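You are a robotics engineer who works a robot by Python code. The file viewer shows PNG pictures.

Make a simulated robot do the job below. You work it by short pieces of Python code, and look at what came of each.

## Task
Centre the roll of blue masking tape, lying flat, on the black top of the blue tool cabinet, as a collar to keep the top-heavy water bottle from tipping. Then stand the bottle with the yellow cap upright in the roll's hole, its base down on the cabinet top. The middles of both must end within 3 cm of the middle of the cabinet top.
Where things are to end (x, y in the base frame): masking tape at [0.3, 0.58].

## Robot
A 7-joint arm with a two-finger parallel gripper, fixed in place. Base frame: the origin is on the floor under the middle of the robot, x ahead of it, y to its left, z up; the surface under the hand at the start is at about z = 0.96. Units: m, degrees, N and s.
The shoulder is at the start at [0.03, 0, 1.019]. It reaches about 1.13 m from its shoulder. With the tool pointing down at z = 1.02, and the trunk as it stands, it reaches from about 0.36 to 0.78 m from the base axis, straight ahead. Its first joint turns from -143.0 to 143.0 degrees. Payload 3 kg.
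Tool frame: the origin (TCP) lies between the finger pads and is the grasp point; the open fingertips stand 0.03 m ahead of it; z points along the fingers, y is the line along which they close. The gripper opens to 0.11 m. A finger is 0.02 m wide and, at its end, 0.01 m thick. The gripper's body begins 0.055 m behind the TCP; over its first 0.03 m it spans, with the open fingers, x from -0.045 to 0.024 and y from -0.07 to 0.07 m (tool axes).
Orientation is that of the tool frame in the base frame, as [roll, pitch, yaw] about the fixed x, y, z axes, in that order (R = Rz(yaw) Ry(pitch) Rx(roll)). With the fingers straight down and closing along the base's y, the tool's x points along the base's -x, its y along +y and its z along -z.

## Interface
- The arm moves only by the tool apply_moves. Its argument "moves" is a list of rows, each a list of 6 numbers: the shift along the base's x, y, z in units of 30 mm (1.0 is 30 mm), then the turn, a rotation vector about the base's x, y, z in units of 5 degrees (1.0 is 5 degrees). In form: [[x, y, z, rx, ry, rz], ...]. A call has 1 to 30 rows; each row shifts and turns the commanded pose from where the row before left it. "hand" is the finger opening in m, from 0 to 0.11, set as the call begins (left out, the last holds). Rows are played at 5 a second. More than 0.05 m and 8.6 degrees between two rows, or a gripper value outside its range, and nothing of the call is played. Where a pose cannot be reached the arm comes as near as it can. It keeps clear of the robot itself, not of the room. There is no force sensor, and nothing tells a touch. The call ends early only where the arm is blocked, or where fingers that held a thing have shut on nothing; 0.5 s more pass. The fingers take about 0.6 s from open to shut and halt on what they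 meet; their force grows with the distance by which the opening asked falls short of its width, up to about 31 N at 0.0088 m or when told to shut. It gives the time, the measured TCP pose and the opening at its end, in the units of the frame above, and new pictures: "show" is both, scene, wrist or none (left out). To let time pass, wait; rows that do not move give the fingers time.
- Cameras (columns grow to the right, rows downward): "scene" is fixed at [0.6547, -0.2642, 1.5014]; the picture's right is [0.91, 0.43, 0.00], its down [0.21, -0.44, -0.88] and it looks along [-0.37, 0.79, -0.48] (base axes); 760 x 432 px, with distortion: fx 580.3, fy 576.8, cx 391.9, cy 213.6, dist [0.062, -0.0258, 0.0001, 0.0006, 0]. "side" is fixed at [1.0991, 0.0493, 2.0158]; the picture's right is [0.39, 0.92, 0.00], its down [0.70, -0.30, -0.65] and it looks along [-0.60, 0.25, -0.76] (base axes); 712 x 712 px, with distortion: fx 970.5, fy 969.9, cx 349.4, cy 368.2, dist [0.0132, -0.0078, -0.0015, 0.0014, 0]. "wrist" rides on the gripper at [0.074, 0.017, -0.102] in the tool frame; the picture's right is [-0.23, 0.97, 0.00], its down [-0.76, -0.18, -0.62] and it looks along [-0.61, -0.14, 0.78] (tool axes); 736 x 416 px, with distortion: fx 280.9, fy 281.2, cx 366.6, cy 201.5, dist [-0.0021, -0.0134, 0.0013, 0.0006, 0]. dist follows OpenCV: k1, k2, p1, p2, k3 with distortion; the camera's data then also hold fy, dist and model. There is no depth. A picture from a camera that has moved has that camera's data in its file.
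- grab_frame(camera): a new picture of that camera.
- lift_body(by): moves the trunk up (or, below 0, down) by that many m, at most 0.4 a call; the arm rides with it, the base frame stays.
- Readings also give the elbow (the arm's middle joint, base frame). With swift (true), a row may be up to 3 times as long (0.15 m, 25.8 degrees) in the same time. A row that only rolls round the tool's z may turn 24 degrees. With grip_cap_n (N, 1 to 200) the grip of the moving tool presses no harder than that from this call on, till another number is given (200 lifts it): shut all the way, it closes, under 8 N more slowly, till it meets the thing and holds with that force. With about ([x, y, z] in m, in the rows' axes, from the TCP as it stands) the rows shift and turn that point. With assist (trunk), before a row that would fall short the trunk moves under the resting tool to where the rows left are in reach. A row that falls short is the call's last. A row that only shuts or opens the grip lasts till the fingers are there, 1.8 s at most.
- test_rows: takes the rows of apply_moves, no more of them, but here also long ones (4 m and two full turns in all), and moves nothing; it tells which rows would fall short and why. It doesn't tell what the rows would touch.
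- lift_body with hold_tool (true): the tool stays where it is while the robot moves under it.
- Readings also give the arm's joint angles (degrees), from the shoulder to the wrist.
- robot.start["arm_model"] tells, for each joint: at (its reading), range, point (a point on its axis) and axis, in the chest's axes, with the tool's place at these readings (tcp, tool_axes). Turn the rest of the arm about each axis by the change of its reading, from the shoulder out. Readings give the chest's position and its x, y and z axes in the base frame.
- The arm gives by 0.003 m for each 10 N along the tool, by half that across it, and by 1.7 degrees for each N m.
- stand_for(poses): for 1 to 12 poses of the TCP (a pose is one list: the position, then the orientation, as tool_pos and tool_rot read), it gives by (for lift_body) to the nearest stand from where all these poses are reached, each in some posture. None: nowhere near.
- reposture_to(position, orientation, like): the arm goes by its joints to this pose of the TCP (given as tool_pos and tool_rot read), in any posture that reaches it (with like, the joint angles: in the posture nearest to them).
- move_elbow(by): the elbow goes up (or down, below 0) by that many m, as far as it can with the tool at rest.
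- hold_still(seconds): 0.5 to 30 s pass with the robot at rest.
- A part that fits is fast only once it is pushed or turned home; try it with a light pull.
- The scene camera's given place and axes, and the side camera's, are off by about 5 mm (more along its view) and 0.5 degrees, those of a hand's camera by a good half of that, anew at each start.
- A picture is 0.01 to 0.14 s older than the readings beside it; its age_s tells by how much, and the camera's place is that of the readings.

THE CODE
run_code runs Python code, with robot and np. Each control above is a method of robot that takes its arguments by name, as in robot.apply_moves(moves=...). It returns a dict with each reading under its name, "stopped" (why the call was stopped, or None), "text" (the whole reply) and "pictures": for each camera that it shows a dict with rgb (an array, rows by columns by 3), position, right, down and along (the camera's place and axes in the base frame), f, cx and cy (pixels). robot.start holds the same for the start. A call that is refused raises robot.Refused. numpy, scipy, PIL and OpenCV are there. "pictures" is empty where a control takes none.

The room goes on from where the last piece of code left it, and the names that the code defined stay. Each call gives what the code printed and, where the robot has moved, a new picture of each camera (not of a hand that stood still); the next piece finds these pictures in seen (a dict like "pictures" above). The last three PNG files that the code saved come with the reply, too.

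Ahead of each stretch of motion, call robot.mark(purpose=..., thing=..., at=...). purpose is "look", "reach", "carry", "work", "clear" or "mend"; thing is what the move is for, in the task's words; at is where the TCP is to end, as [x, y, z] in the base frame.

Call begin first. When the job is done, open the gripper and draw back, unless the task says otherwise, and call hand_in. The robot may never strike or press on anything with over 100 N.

Request:
begin()

```text
The code runs in /workdir/runs/start0.
time: 0.0
tool_pos: [0.2753, 0.44, 1.2243]
tool_rot: [-180.0, 0.0, -179.9]
finger_gap: 0.1101
joint angles: [-57.0, 6.7, -3.2, 19.9, 6.1, 26.8, 58.3]
elbow: [0.1564, 0.2489, 1.5489]
trunk travel left (down, up): [-0.398, 0.092]
chest position: [0.0004, 0.0008, 1.1036]
chest axes: [[1.0, -0.0002, -0.0003], [0.0002, 1.0, -0.0001], [0.0003, 0.0001, 1.0]]
at 0 s; pictures: scene, wrist, side
```

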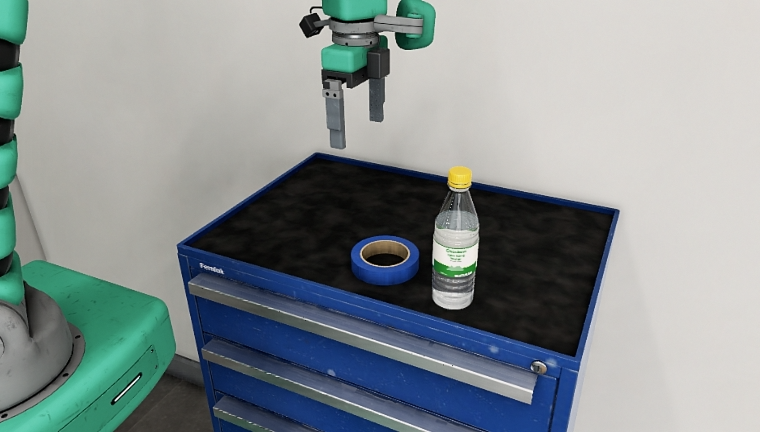

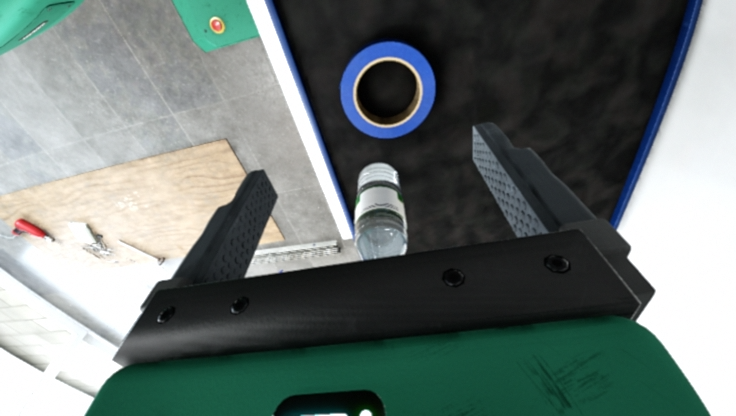

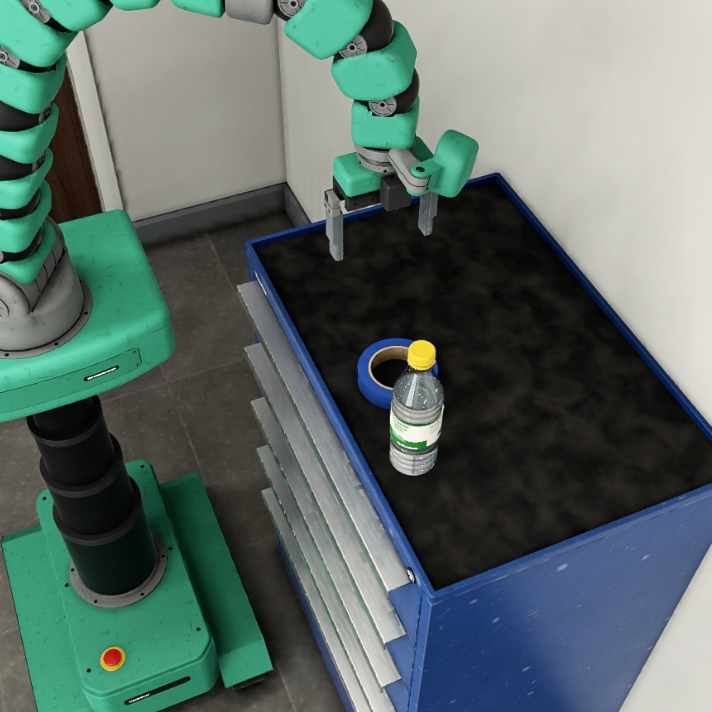

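```python
import cv2, json
from PIL import Image
S=robot.start
print(S.keys())
print(S['arm_model'])
P=S['pictures']
for k,p in P.items():
    print(k,{a:b for a,b in p.items() if a!='rgb'})
def crop(p,x0,y0,x1,y1,s,name):
    im=Image.fromarray(np.asarray(p['rgb']).astype(np.uint8)).crop((x0,y0,x1,y1)).resize(((x1-x0)*s,(y1-y0)*s),Image.BICUBIC); im.save(name)
crop(P['scene'],330,150,510,330,6,'a.png')
crop(P['side'],330,320,490,490,6,'b.png')
crop(P['wrist'],300,20,480,280,4,'c.png')
```

```text
dict_keys(['stopped', 'text', 'time', 'tool_pos', 'tool_rot', 'finger_gap', 'joint angles', 'elbow', 'trunk travel left (down, up)', 'chest position', 'chest axes', 'pictures', 'arm_model'])
{'at': [-57.04, 6.72, -3.2, 19.85, 6.08, 26.78, 58.26], 'range': [[-141.0, 141.0], [-24.0, 37.0], [-36.0, 36.0], [-17.0, 37.0], [-164.0, 164.0], [-39.0, 39.0], [-172.0, 172.0]], 'point': [[0.0297, -0.0001, -0.0835], [0.0433, 0.021, 0.143], [0.0669, 0.0648, 0.278], [0.156, 0.2497, 0.4483], [0.1934, 0.31, 0.4363], [0.2738, 0.4398, 0.3188], [0.2739, 0.4398, 0.2588]], 'axis': [[0.0003, 0.0001, -1.0], [-2.517, 1.6324, -0.0006], [1.0218, 1.5752, -0.689], [-3.4186, 2.0342, -0.419], [0.5192, 0.8381, -0.1672], [-2.5504, 1.5797, -0.0009], [0.0005, 0.0002, -1.0]], 'slides': [False, False, False, False, False, False, False], 'tcp': [0.2739, 0.4398, 0.1238], 'tool_axes': [[-1.0, 0.0005, -0.0005], [0.0005, 1.0, 0.0002], [0.0005, 0.0002, -1.0]]}
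scene {'position': array([ 0.6547, -0.2642,  1.5014]), 'right': array([0.905 , 0.4255, 0.    ]), 'down': array([ 0.2056, -0.4373, -0.8755]), 'along': array([-0.3725,  0.7923, -0.4832]), 'f': 580.3, 'cx': 391.9, 'cy': 213.6, 'fy': 576.8, 'dist': array([ 0.062 , -0.0258,  0.0001,  0.0006,  0.    ]), 'model': 'radial', 'age_s': 0.101}
wrist {'position': array([0.2026, 0.458 , 1.3277]), 'right': array([2.273e-01, 9.738e-01, 5.000e-04]), 'down': array([ 0.7615, -0.1781,  0.6231]), 'along': array([ 0.6069, -0.1413, -0.7821]), 'f': 280.9, 'cx': 366.6, 'cy': 201.5, 'fy': 281.2, 'dist': array([-0.0021, -0.0134,  0.0013,  0.0006,  0.    ]), 'model': 'radial', 'age_s': 0.108}
side {'position': array([1.0991, 0.0493, 2.0158]), 'right': array([0.3914, 0.9202, 0.    ]), 'down': array([ 0.6986, -0.2971, -0.6509]), 'along': array([-0.599 ,  0.2548, -0.7591]), 'f': 970.5, 'cx': 349.4, 'cy': 368.2, 'fy': 969.9, 'dist': array([ 0.0132, -0.0078, -0.0015,  0.0014,  0.    ]), 'model': 'radial', 'age_s': 0.119}
at 0 s; pictures: a.png, b.png, c.png
```

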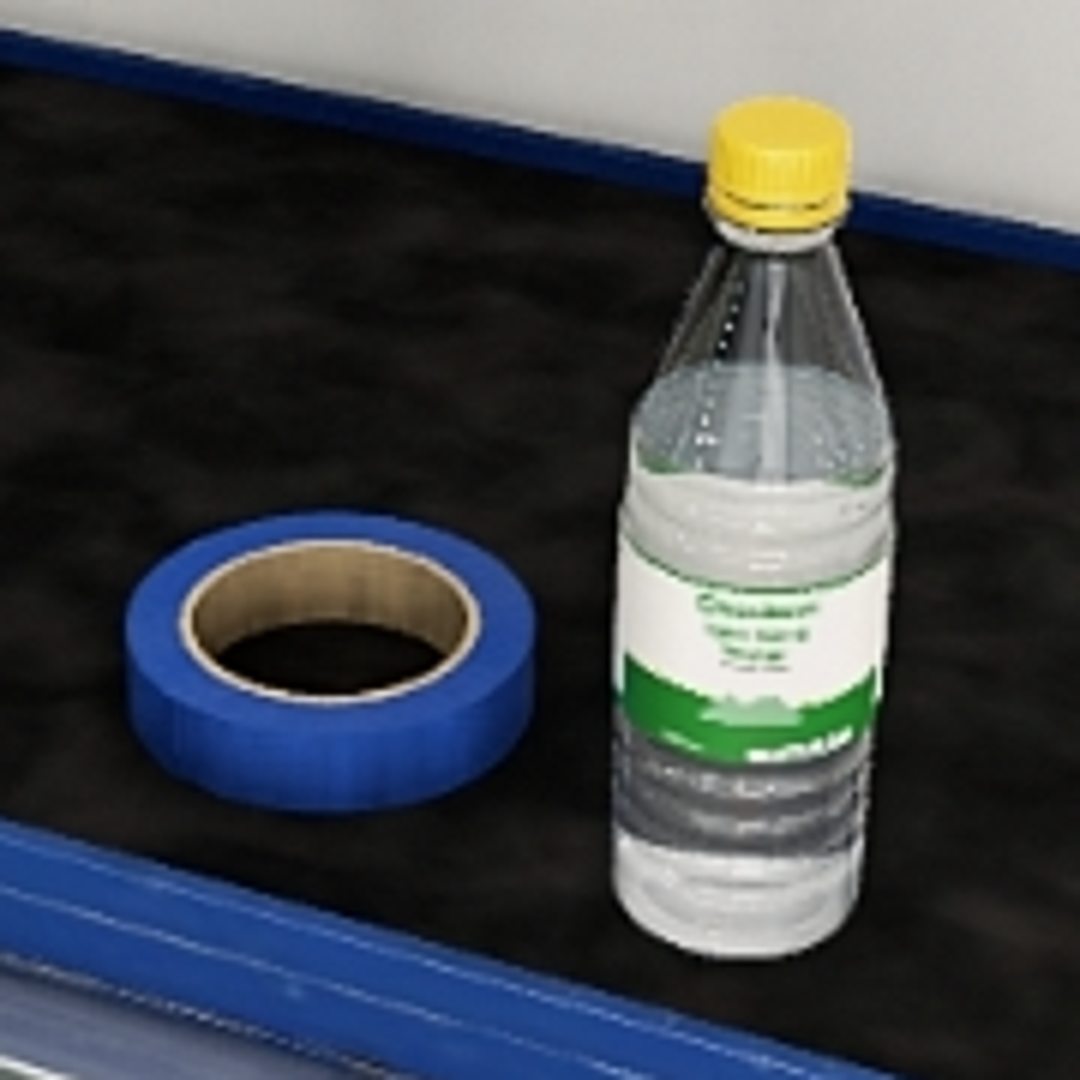

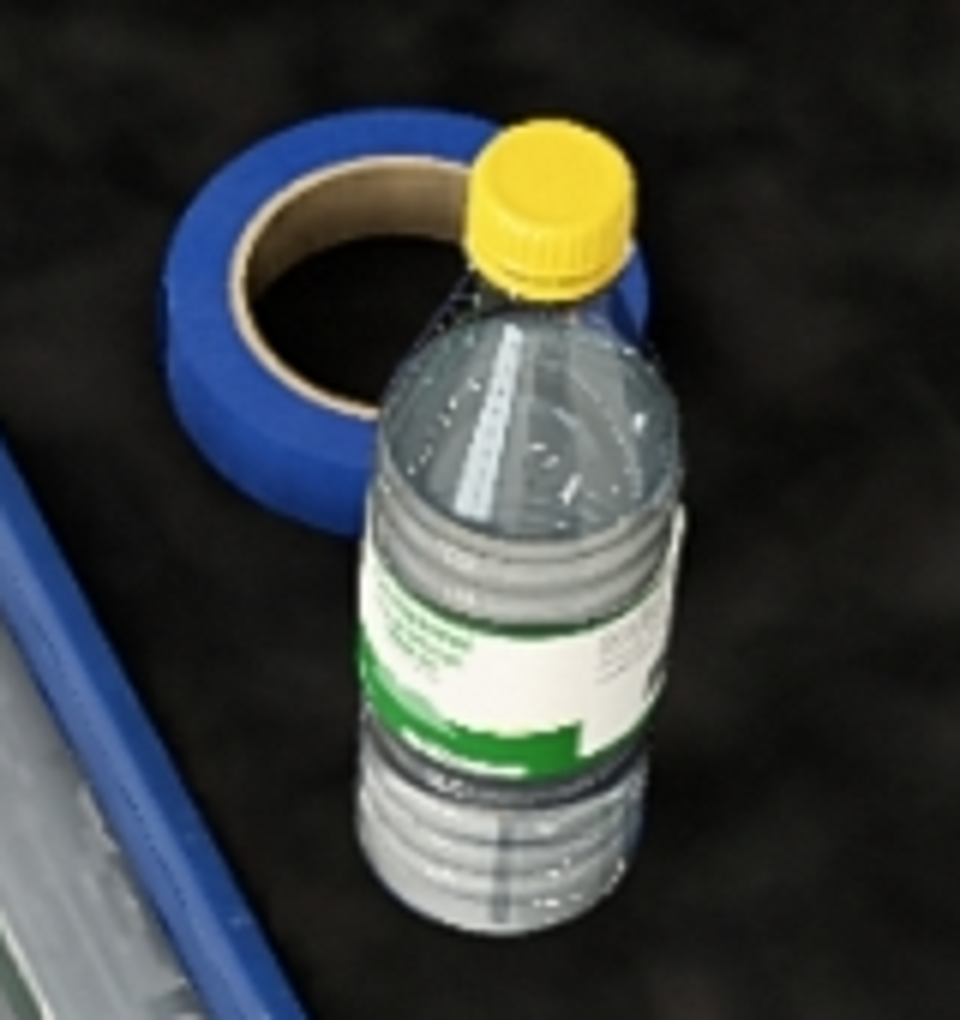

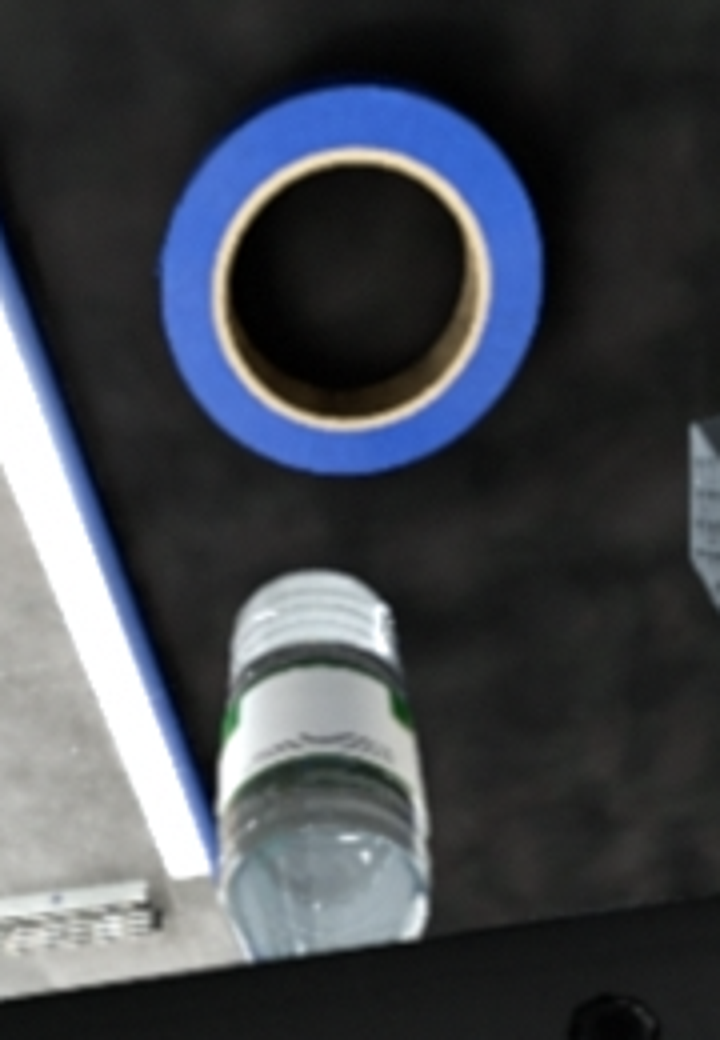

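```python
from scipy.optimize import least_squares
from scipy.spatial.transform import Rotation as Rot
def Kof(p): return np.array([[p['f'],0,p['cx']],[0,p['fy'],p['cy']],[0,0,1.]])
def Rof(p):
    R=np.array([p['right'],p['down'],p['along']]); u,_,v=np.linalg.svd(R); return u@v
def ray(p,uv):
    n=cv2.undistortPoints(np.array([[uv]],float),Kof(p),np.array(p['dist']))[0,0]
    d=Rof(p).T@np.array([n[0],n[1],1.]); return d/np.linalg.norm(d)
def proj(p,X):
    X=np.atleast_2d(X).astype(float); Xc=(X-p['position'])@Rof(p).T
    return cv2.projectPoints(Xc,np.zeros(3),np.zeros(3),Kof(p),np.array(p['dist']))[0][:,0]
def onz(p,uv,z):
    d=ray(p,uv); return p['position']+d*(z-p['position'][2])/d[2]
def tri(obs):
    A=np.zeros((3,3));b=np.zeros(3)
    for p,uv in obs:
        d=ray(p,uv);M=np.eye(3)-np.outer(d,d);A+=M;b+=M@p['position']
    X=np.linalg.solve(A,b); return X,[np.round(proj(p,X)[0]-uv,1) for p,uv in obs]
sc,sd,wr=P['scene'],P['side'],P['wrist']
print('cap top',tri([(sc,(330+781/6-.5,150+125/6-.5)),(sd,(330+552/6-.5,320+172/6-.5))]))
print('tape',tri([(sc,(330+331/6-.5,150+620/6-.5)),(wr,(300+352/4-.5,20+288/4-.5))]))
for a,b in [((178,245),(247,242)),((316,152),(498,173)),((579,362),(433,597))]:
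    print(tri([(sc,a),(sd,b)]))
print(onz(sc,(619,210),0.97))
crop(sc,160,130,400,300,5,'a.png');crop(sc,480,170,660,400,5,'b.png');crop(sd,230,140,530,310,4,'c.png')
```

```text
cap top (array([0.4347524 , 0.42270751, 1.17187031]), [array([1.2, 1.3]), array([-0.5, -2. ])])
tape (array([0.3070274 , 0.45615469, 0.98763771]), [array([ 2.3, -0.7]), array([-2.3, -2.4])])
(array([-0.0436838 ,  0.35548064,  0.96406156]), [array([0.9, 0.7]), array([-0.5, -1.1])])
(array([-0.04714937,  0.81403127,  0.96192602]), [array([1.4, 1.4]), array([-1. , -2.5])])
(array([0.6336324 , 0.35537781, 0.96297791]), [array([1.9, 2.2]), array([ 0., -3.])])
[0.62919307 0.80349199 0.97      ]
at 0 s; pictures: a.png, b.png, c.png
```

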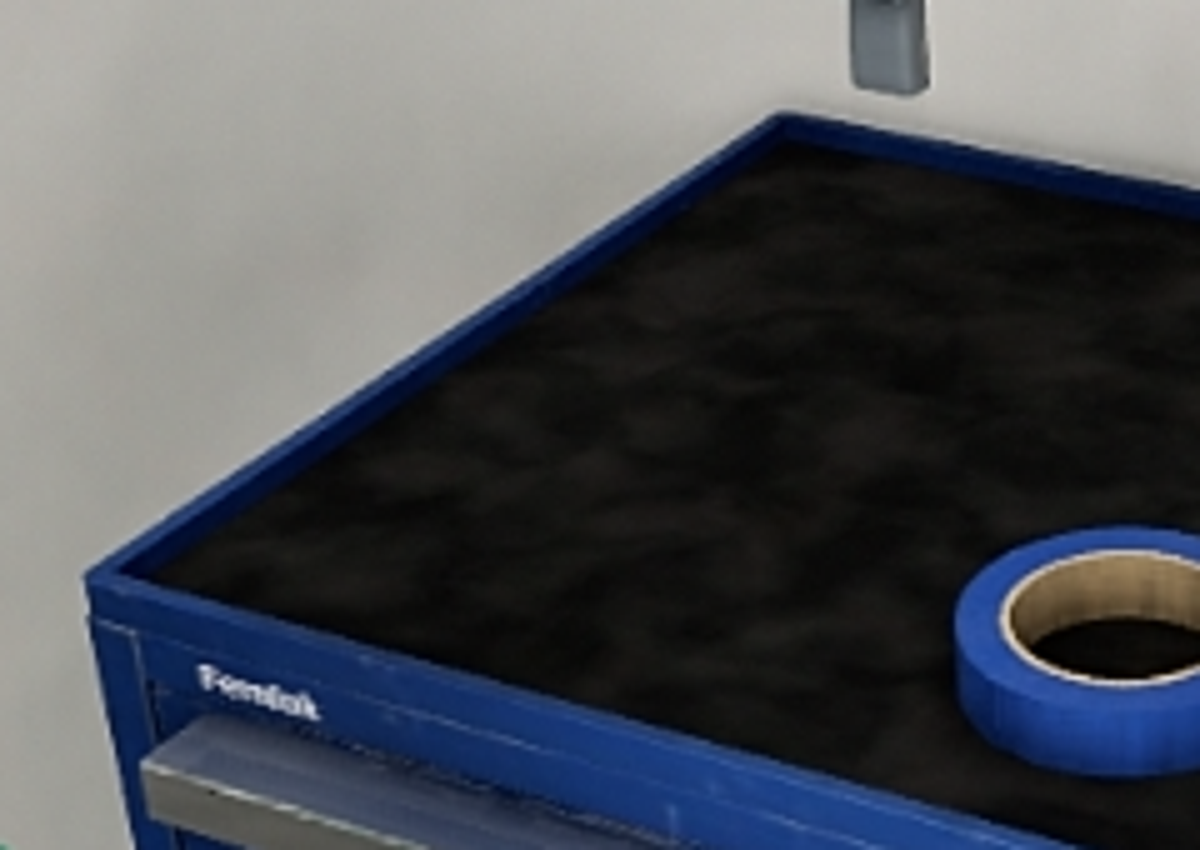

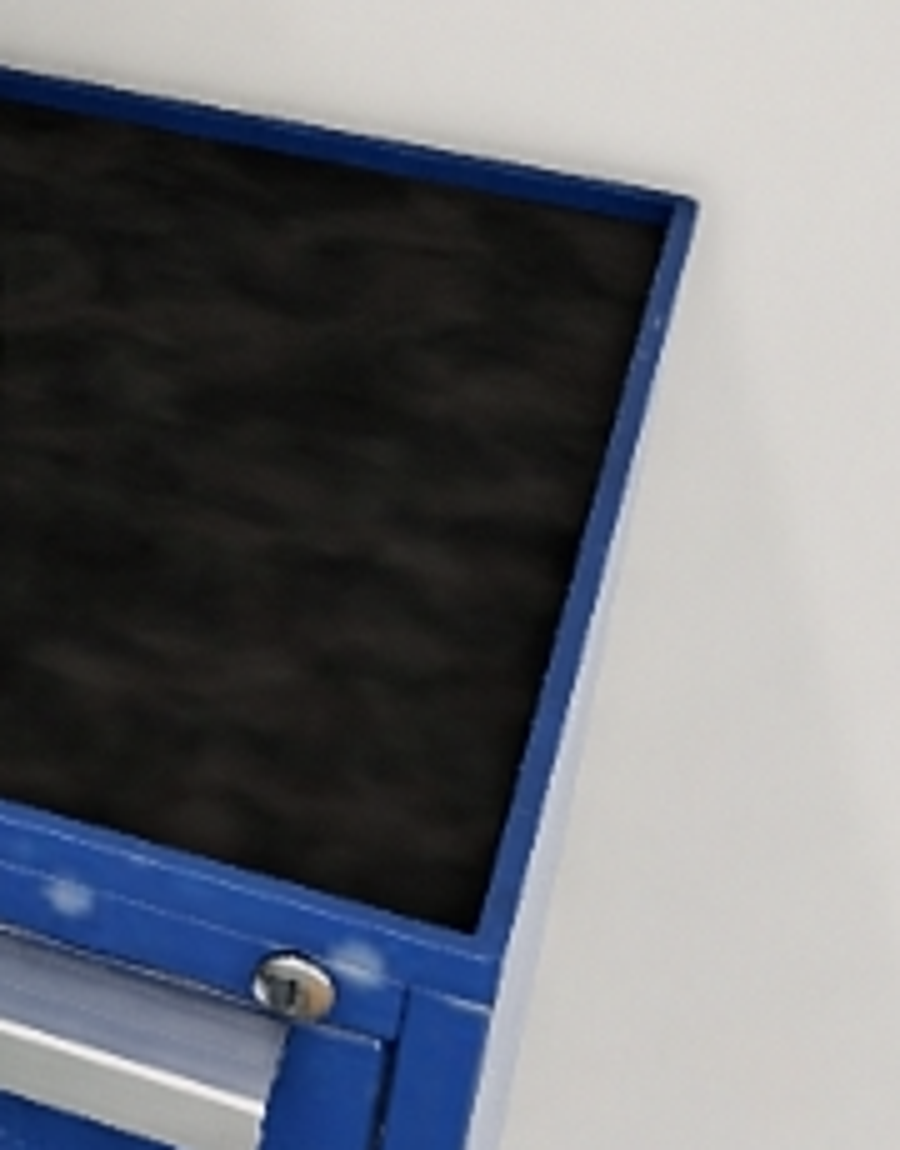

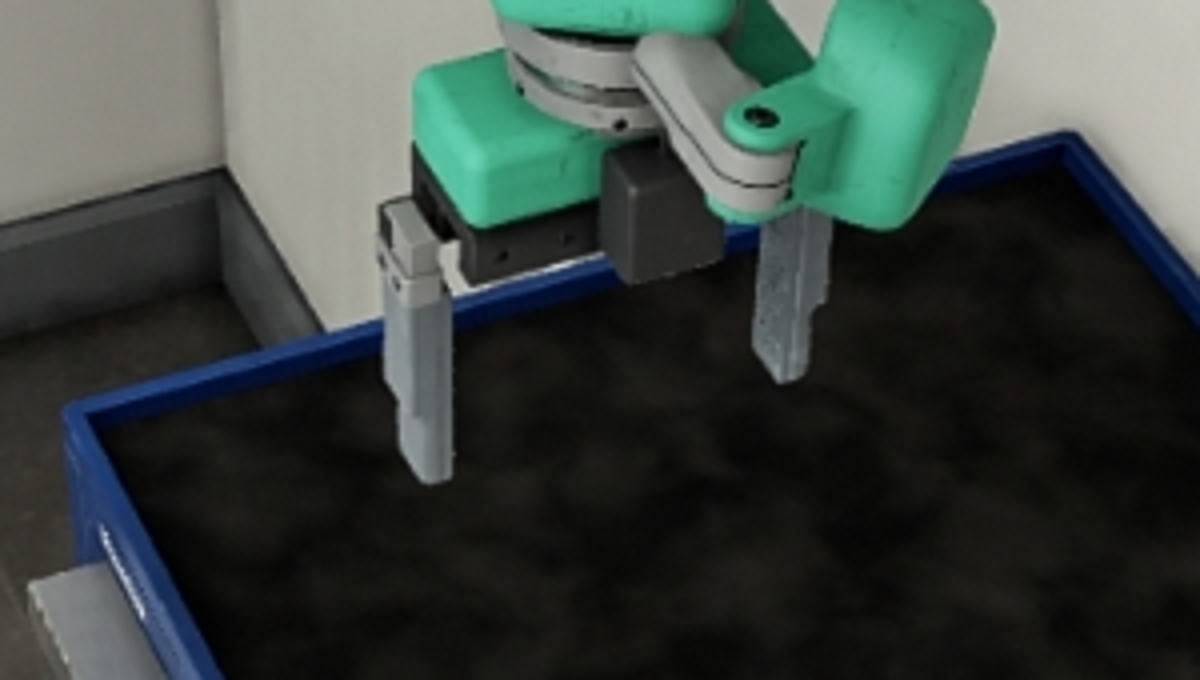

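```python
def Rt(r): return Rot.from_euler('xyz',r['tool_rot'],degrees=True).as_matrix()
def fingerpts(r):
    g=r['finger_gap']/2;pts=[]
    for s in(-1,1):
        for x in(-.01,.01):
            for y in(g,g+.01):
                pts.append([x,s*y,.03])
    return np.array(r['tool_pos'])+np.array(pts)@Rt(r).T
def over(p,box,s,name,pts=[],curves=[],gamma=1):
    x0,y0,x1,y1=box
    a=np.asarray(p['rgb']).astype(np.uint8)
    if gamma!=1: a=(255*(a/255.)**gamma).astype(np.uint8)
    im=np.array(Image.fromarray(a).crop(box).resize(((x1-x0)*s,(y1-y0)*s),Image.BICUBIC))
    T=lambda uv:((uv+.5-[x0,y0])*s-.5)
    if len(pts):
        for q in T(proj(p,pts)): cv2.circle(im,tuple(int(round(v)) for v in q),2,(255,0,0),-1)
    for c in curves:
        cv2.polylines(im,[np.round(T(proj(p,c))).astype(np.int32)],False,(255,0,0),1)
    Image.fromarray(im).save(name)
F=fingerpts(S)
over(sc,(310,70,400,160),10,'a.png',F);over(sd,(315,180,450,275),8,'b.png',F);over(wr,(220,100,540,260),4,'c.png',F)
print(F)
for p in(sc,sd,wr):print(np.round(proj(p,F),1))
```

```text
[[0.28539607 0.38496754 1.1943    ]
 [0.28541352 0.37496755 1.1943    ]
 [0.2653961  0.38493263 1.1943    ]
 [0.26541355 0.37493265 1.1943    ]
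 [0.2852039  0.49506737 1.1943    ]
 [0.28518645 0.50506735 1.1943    ]
 [0.26520393 0.49503246 1.1943    ]
 [0.26518648 0.50503245 1.1943    ]]
[[349.8 148. ]
 [346.3 150.5]
 [337.2 145.7]
 [333.5 148.1]
 [384.5 123.1]
 [387.3 121. ]
 [372.8 121.2]
 [375.7 119.2]]
[[341.6 260. ]
 [334.1 262.2]
 [335.4 249.8]
 [327.9 252. ]
 [422.1 236.4]
 [429.2 234.3]
 [415.2 226.7]
 [422.3 224.6]]
[[277.5 189.5]
 [261.9 192.6]
 [262.1 160.6]
 [245.4 164.3]
 [469.7 151.1]
 [489.2 147.2]
 [469.4 115.5]
 [490.5 110.9]]
at 0 s; pictures: a.png, b.png, c.png
```

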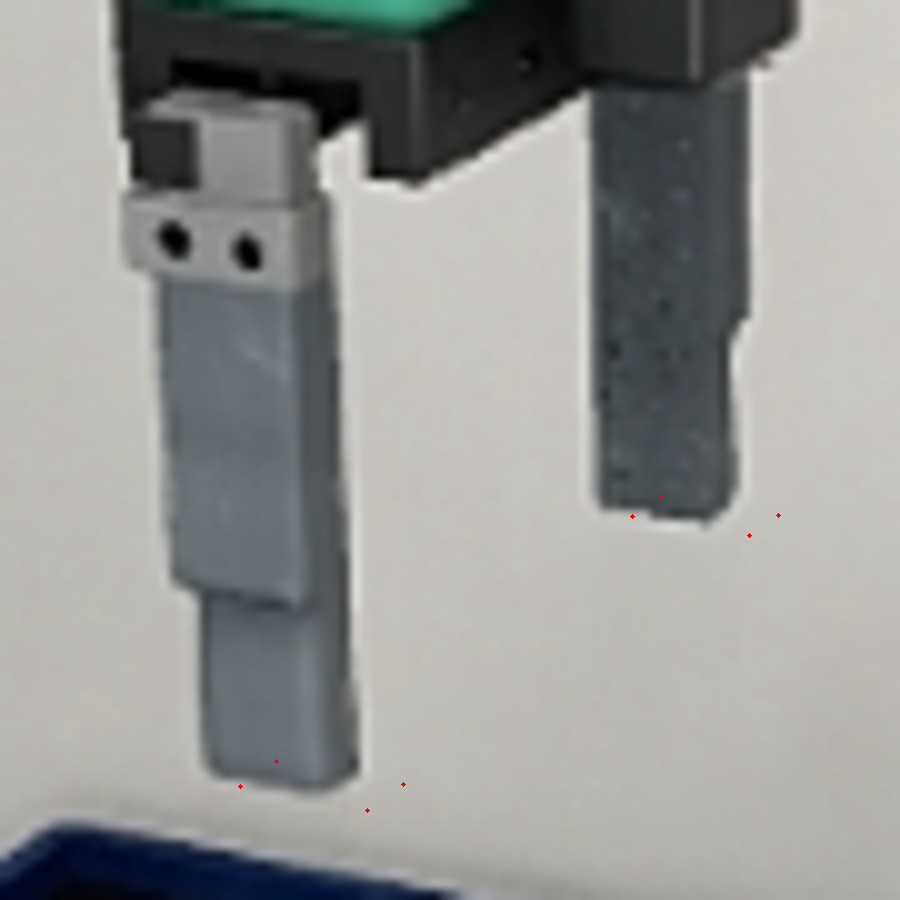

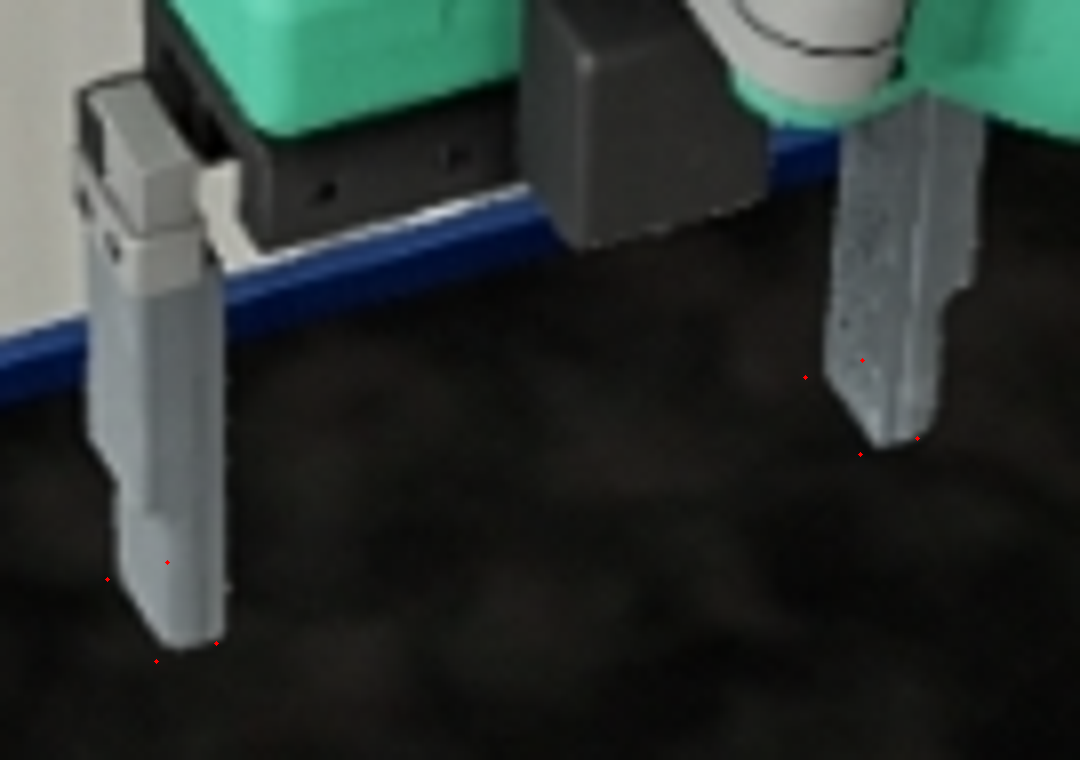

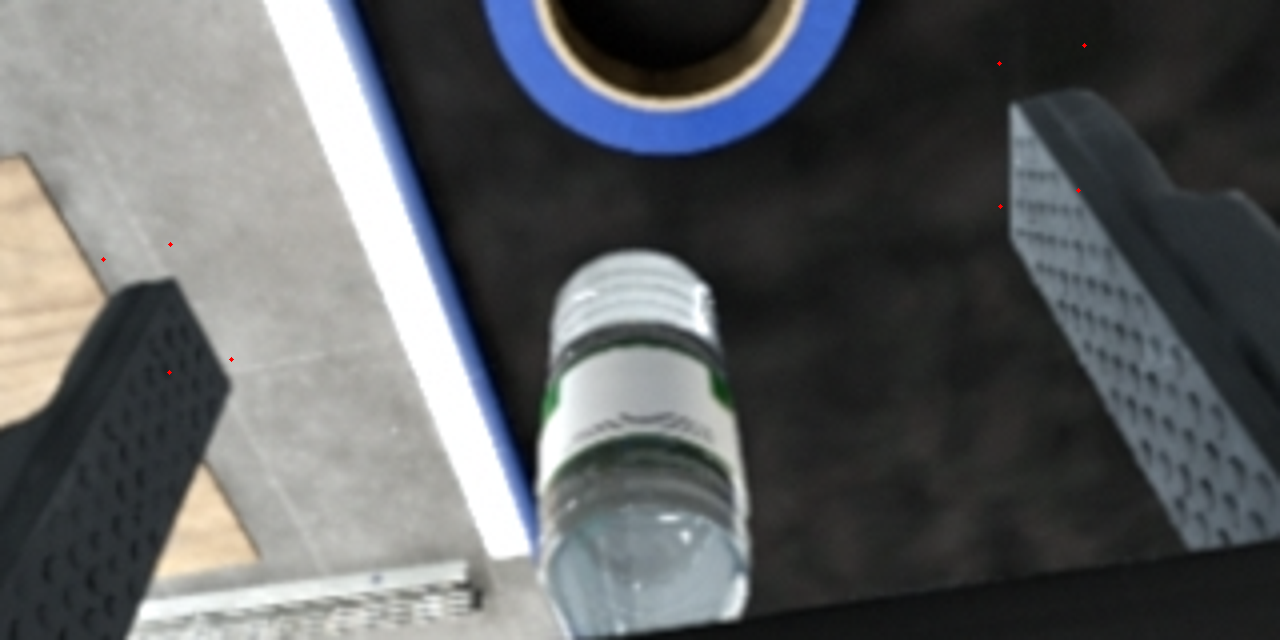

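```python
from scipy.ndimage import map_coordinates, gaussian_filter
def circ(c,r,a=None):
    a=np.linspace(0,2*np.pi,73) if a is None else a
    return np.stack([c[0]+r*np.cos(a),c[1]+r*np.sin(a),np.full_like(a,c[2])],1)
def corr(p,d):
    q=dict(p);R=Rof(p);q['position']=p['position']+R.T@d[:3]
    R2=Rot.from_rotvec(d[3:]).as_matrix()@R;q['right'],q['down'],q['along']=R2;return q
def samp(img,uv): return map_coordinates(img,[uv[...,1],uv[...,0]],order=3,mode='nearest')
def ridge(p,c,r,w=.006,thr=120):
    # bright cardboard ring on top of roll
    img=np.asarray(p['rgb']).astype(float); f=img[...,0]
    out=[]
    for a in np.linspace(0,2*np.pi,72,endpoint=False):
        rs=np.linspace(r-w,r+w,61)
        uv=proj(p,np.stack([c[0]+rs*np.cos(a),c[1]+rs*np.sin(a),np.full_like(rs,c[2])],1))
        v=samp(f,uv);i=v.argmax();b=samp(img[...,2],uv)
        if 3<i<57 and v[i]>thr and v[i]-b[i]<85 and v[i]-b[i]>5: out.append(uv[i])
    return np.array(out)
def fitc(p,uv,z):
    X=np.array([onz(p,u,z) for u in uv])
    r=least_squares(lambda q:np.hypot(X[:,0]-q[0],X[:,1]-q[1])-q[2],[X[:,0].mean(),X[:,1].mean(),.04],loss='soft_l1',f_scale=.0004)
    return r.x,r.fun
RG={}
for n,p,c0 in[('scene',sc,onz(sc,(384.7,252.8),.985)),('wrist',wr,onz(wr,(387.5,92.5),.985)),('side',sd,onz(sd,(397.5,367.5),.985))]:
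    c=c0;r=.040
    for it in range(3):
        uv=ridge(p,c,r);q,e=fitc(p,uv,.985);c=[q[0],q[1],.985];r=q[2]
    RG[n]=uv[abs(e)<.001];print(n,q,len(uv),len(RG[n]),e.std())
    box={'scene':(340,225,430,295),'wrist':(330,30,445,145),'side':(350,330,445,415)}[n]
    over(p,box,9,n+'.png',[onz(p,u,.985) for u in RG[n]],[circ(c,.0565)])
```

```text
scene [0.30239535 0.45668782 0.03918887] 56 56 0.0002307812890907966
wrist [0.31454041 0.45734245 0.03956799] 72 72 8.769634192911517e-05
side [0.31037334 0.45754504 0.03943206] 39 39 0.00018098356993209253
at 0 s; pictures: scene.png, wrist.png, side.png
```

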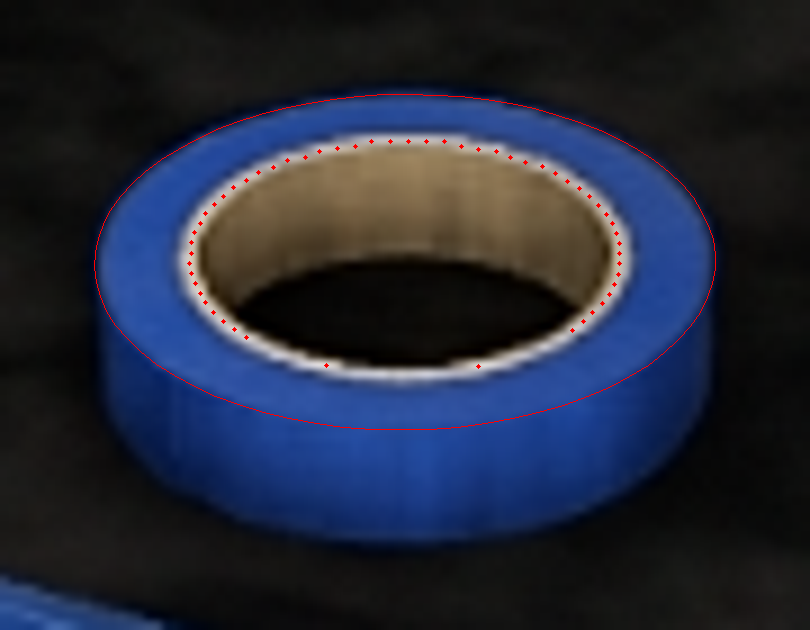

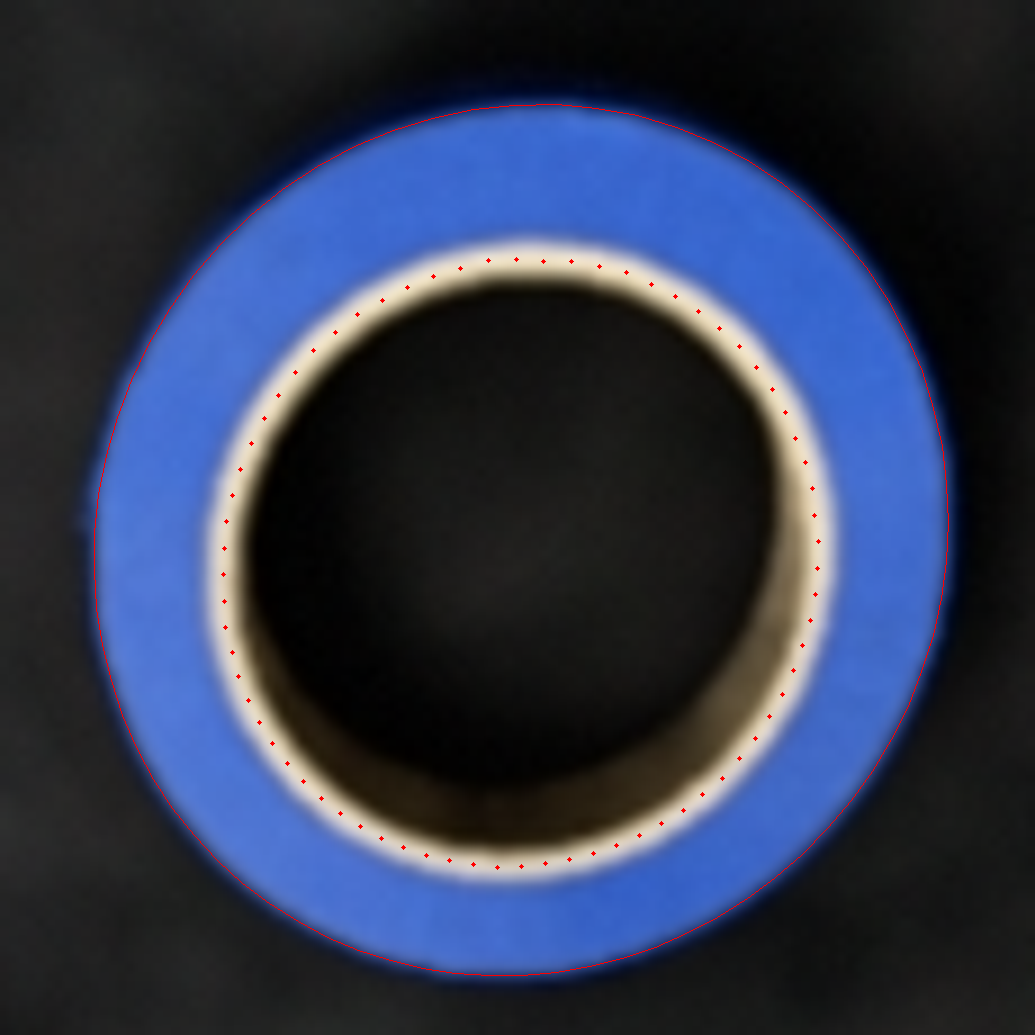

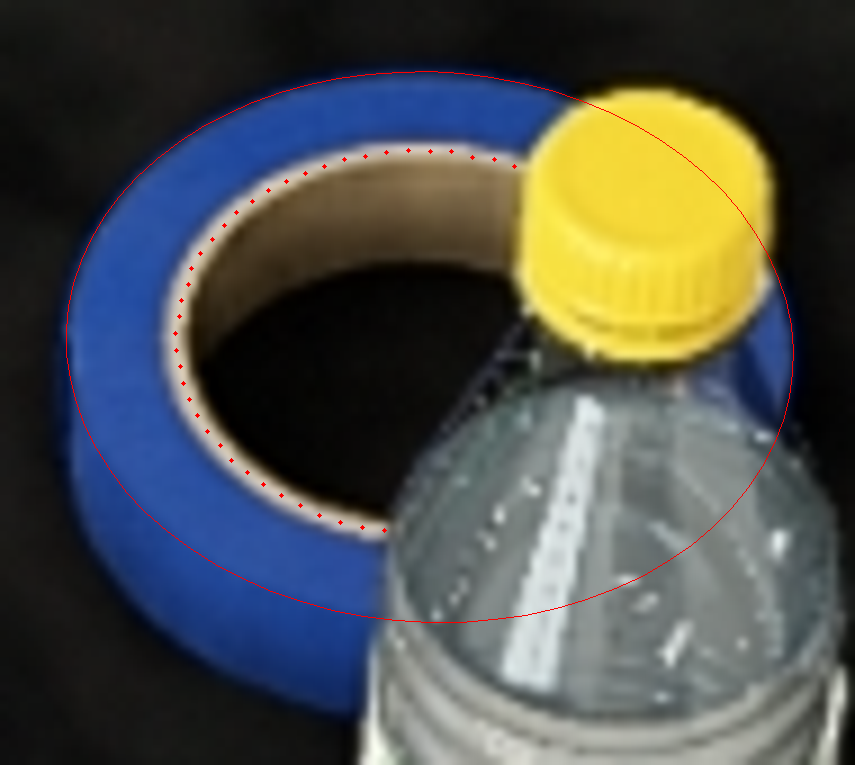

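```python
def U(box,s,x,y): return np.array([box[0]+(x+.5)/s-.5,box[1]+(y+.5)/s-.5])
# known-point observations: (camname,pic,X,uv,sigma)
KO=[]
Fc=lambda F,i:F[i]
for i in range(8):
    KO.append(('scene',sc,F[i],proj(sc,F[i])[0]+[-3.9,-1.2],1.5))
    KO.append(('side',sd,F[i],proj(sd,F[i])[0]+([1.3,-0.7] if i<4 else [2.2,-0.5]),1.8))
bw=(220,100)
for i,xy in[(0,(232,386)),(2,(174,277)),(4,(1009,238)),(6,(1009,101))]:
    KO.append(('wrist',wr,F[i]+(wr['position']-(np.array(S['tool_pos'])+Rt(S)@[.074,.017,-.102])),U(bw,4,*xy),1.5))
# free points
FP={'cap':[('scene',sc,U((330,150),6,781,125)),('side',sd,U((350,330),9,650,172))],
 'c00':[('scene',sc,U((160,130),5,84,577)),('side',sd,U((230,140),4,63,408))],
 'c01':[('scene',sc,U((160,130),5,779,110)),('side',sd,U((230,140),4,1073,128))],
 'c10':[('scene',sc,U((480,170),5,500,957)),('side',sd,np.array([432.,598.]))],
 'c11':[('scene',sc,U((480,170),5,698,198))]}
CO=[('scene',sc,RG['scene']),('side',sd,RG['side']),('wrist',wr,RG['wrist'])]
names=['scene','side','wrist']
def unpack(x):
    D={n:x[6*i:6*i+6] for i,n in enumerate(names)}
    t=x[18:22];cap=x[22:25];cb=x[25:31]
    return D,t,cap,cb
def cabpts(cb):
    c,s=np.cos(cb[5]),np.sin(cb[5])
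    return {'c%d%d'%(i,j):np.array([cb[0]+c*(i-.5)*cb[3]-s*(j-.5)*cb[4],cb[1]+s*(i-.5)*cb[3]+c*(j-.5)*cb[4],cb[2]]) for i in(0,1) for j in(0,1)}
def rays(p,uv):
    n=cv2.undistortPoints(np.array(uv,float)[:,None],Kof(p),np.array(p['dist']))[:,0]
    return np.c_[n,np.ones(len(n))]@Rof(p)
def onzs(p,uv,z):
    d=rays(p,uv);return p['position']+d*((z-p['position'][2])/d[:,2:])
def res(x):
    D,t,cap,cb=unpack(x);r=[]
    for n in names:
        k=.6 if n=='wrist' else 1
        r+=list(D[n]/(k*np.array([.004,.004,.007,.006,.006,.006])))
    for n,p,X,uv,s in KO: r+=list((proj(corr(p,D[n]),X)[0]-uv)/s)
    pts=cabpts(cb);pts['cap']=cap
    for k,o in FP.items():
        for n,p,uv in o: r+=list((proj(corr(p,D[n]),pts[k])[0]-uv)/.6)
    for n,p,uv in CO:
        X=onzs(corr(p,D[n]),uv,t[2]); r+=list((np.hypot(X[:,0]-t[0],X[:,1]-t[1])-t[3])/.0015)
    return np.array(r)
x0=np.r_[np.zeros(18),.308,.457,.985,.0394,.435,.423,1.172,.295,.585,.965,.68,.46,0]
sol=least_squares(res,x0,x_scale=.001);D,t,cap,cb=unpack(sol.x)
sig=np.sqrt(np.diag(np.linalg.inv(sol.jac.T@sol.jac)))
np.set_printoptions(precision=4,suppress=True)
print(D,t,cap,cb,sol.cost,sig[18:],sep='\n')
zs=t[2]-.025
for n,box,s in[('scene',(340,155,500,320),6),('side',(340,325,470,485),6),('wrist',(320,30,450,270),4)]:
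    over(corr(P[n],D[n]),box,s,n+'.png',[],[circ(t[:3],.0565),circ([t[0],t[1],zs],.0565),circ([t[0],t[1],zs],.038),circ(cap,.0155),circ(cap-[0,0,.017],.0155),circ([cap[0],cap[1],zs+.005],.031),circ([cap[0],cap[1],zs+.13],.031)])
```

```text
{'scene': array([ 0.002 ,  0.0011, -0.0039,  0.0006, -0.0056,  0.0003]), 'side': array([-0.0006, -0.0008,  0.0046,  0.0011, -0.0002,  0.0056]), 'wrist': array([ 0.001 , -0.0022,  0.0002, -0.0047,  0.0044,  0.0038])}
[0.3105 0.457  0.9847 0.0393]
[0.4411 0.4195 1.1751]
[0.3026 0.578  0.9702 0.6733 0.4553 0.003 ]
9.353703755473015
[0.0007 0.0007 0.0012 0.0002 0.0013 0.0013 0.0013 0.0012 0.0015 0.0016
 0.0032 0.0024 0.0033]
at 0 s; pictures: scene.png, side.png, wrist.png
```

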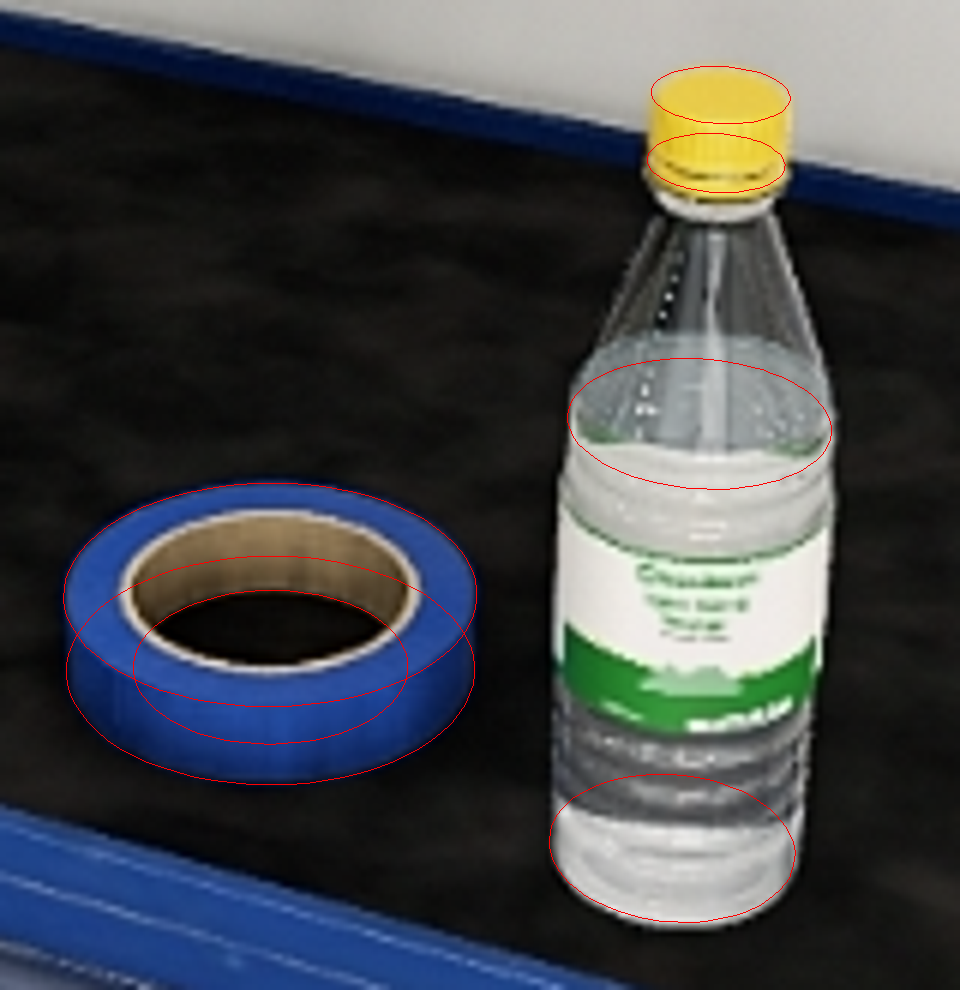

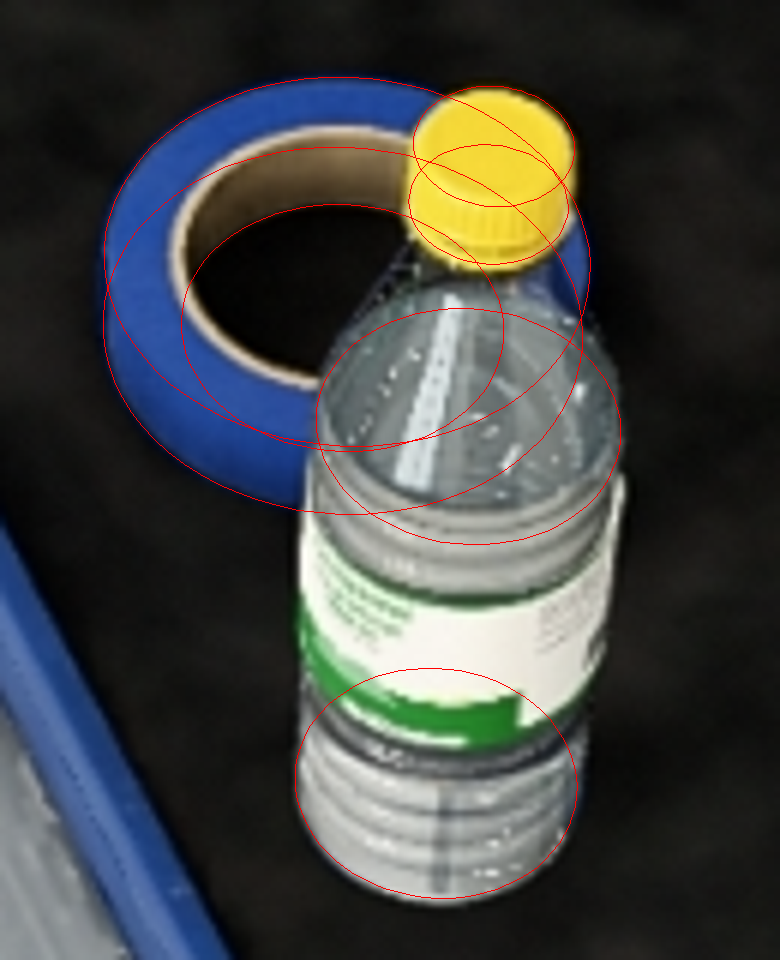

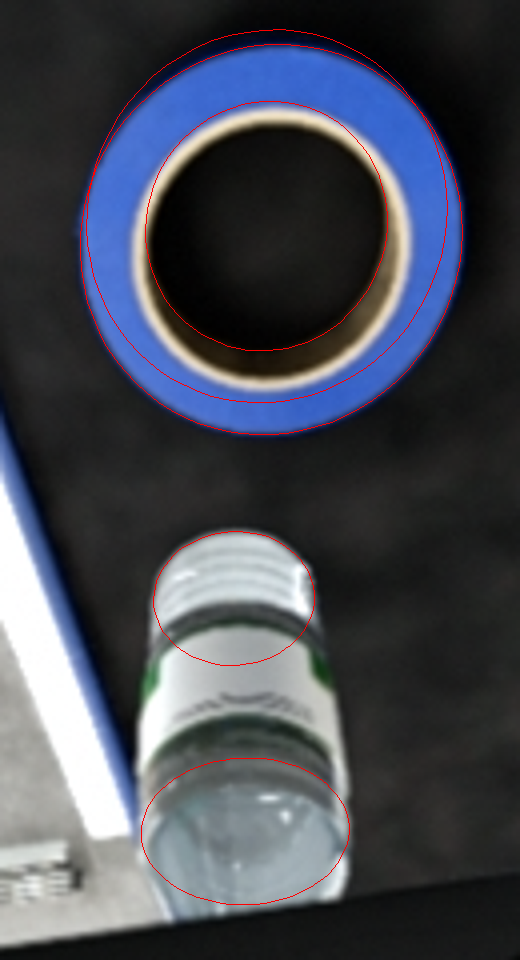

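```python
scc,sdc=corr(sc,D['scene']),corr(sd,D['side'])
for a,b in[((415,23),(453,163)),((378,62),(396,192)),((412,17),(421,170))]:
    X,e=tri([(scc,a),(sdc,b)]);print(X-S['tool_pos'],e)
from scipy.interpolate import BSpline
def path(pts,vmax=.04,nmin=3):
    pts=np.array(pts,float);k=min(3,len(pts)-1);n=len(pts)
    sp=BSpline(np.r_[[0]*k,np.linspace(0,1,n-k+1),[1]*k],pts,k)
    Q=sp(np.linspace(0,1,600));L=np.r_[0,np.cumsum(np.linalg.norm(np.diff(Q,axis=0),axis=1))]
    N=max(nmin,int(np.ceil(L[-1]*1.5/vmax)));u=np.linspace(0,1,N+1);s=(3*u**2-2*u**3)*L[-1]
    return np.stack([np.interp(s,L,Q[:,i]) for i in range(3)],1)
def rows(W): return [list(map(float,np.r_[d/.03,0,0,0])) for d in np.diff(W,axis=0)]
p0=np.array(S['tool_pos'])
W=[p0,[.3105,.5036,1.04],[.3105,.5036,.995],[.305,.56,1.02],[.30,.6266,.995],[.30,.6266,1.1],[.36,.52,1.23],[.441,.4195,1.23],[.441,.4195,1.183],[.441,.4195,1.235],[.30,.58,1.235],[.30,.58,1.183],[.30,.58,1.26],[.28,.48,1.28]]
print(robot.test_rows(moves=rows(np.array(W)))['text'])
print(robot.stand_for(poses=[list(map(float,w))+[180,0,180] for w in W[2:]])['text'])
```

```text
[0.0645 0.0545 0.1215] [array([-0., -0.]), array([0., 0.])]
[0.0351 0.0004 0.0769] [array([0.5, 0.5]), array([-0.3, -0.8])]
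[0.0805 0.0066 0.1381] [array([0.2, 0.2]), array([-0.1, -0.3])]
every row is in reach
by: 0.0
at 0 s; pictures: scene, wrist, side
```

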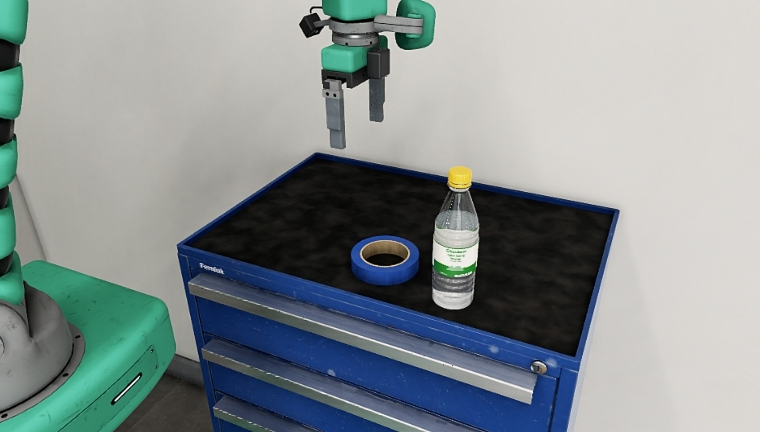

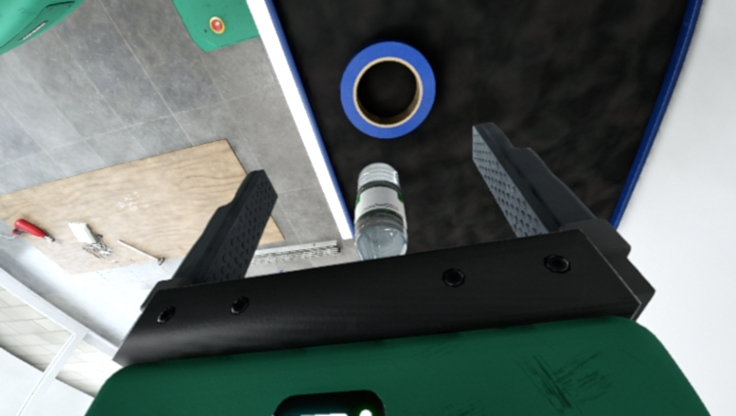

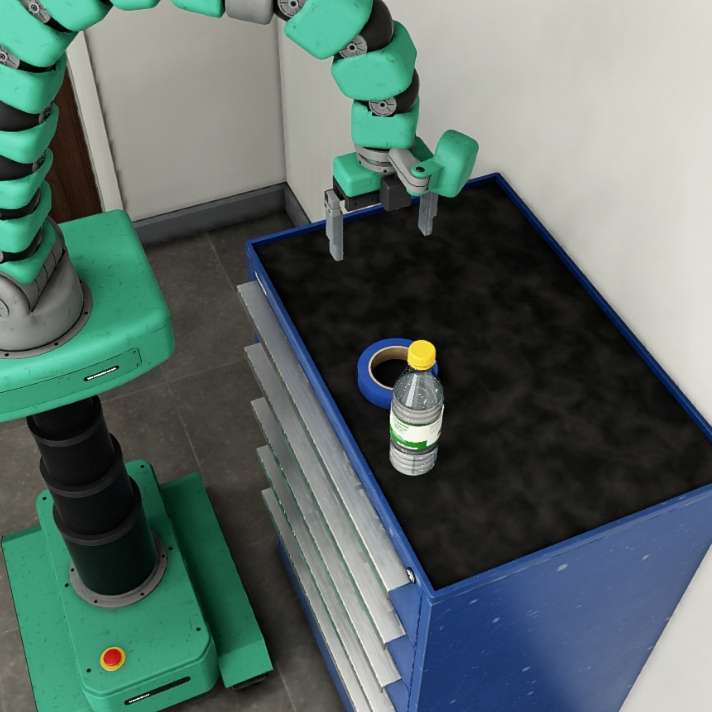

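```python
g=[.3105,.5036,.996]
robot.mark(purpose='reach',thing='roll of blue masking tape',at=g)
W=path([p0,[.30,.485,1.17],[g[0],g[1],1.11],[g[0],g[1],1.06],g],vmax=.038)
r=robot.apply_moves(moves=rows(W),hand=.05);print(r['text']);R1=r
```

```text
time: 3.1
tool_pos: [0.3086, 0.5013, 0.9961]
tool_rot: [179.9, 0.0, -179.9]
finger_gap: 0.0498
joint angles: [-56.6, 14.5, -4.6, 21.3, 8.5, 17.1, 57.6]
elbow: [0.2179, 0.3606, 1.4091]
joints allow a turn about the tool's z of: [120.0, -240.0]
trunk travel left (down, up): [-0.398, 0.092]
chest position: [0.0004, 0.0008, 1.1036]
chest axes: [[1.0, -0.0002, -0.0002], [0.0002, 1.0, -0.0001], [0.0002, 0.0001, 1.0]]
at 3 s; pictures: scene, wrist, side
```

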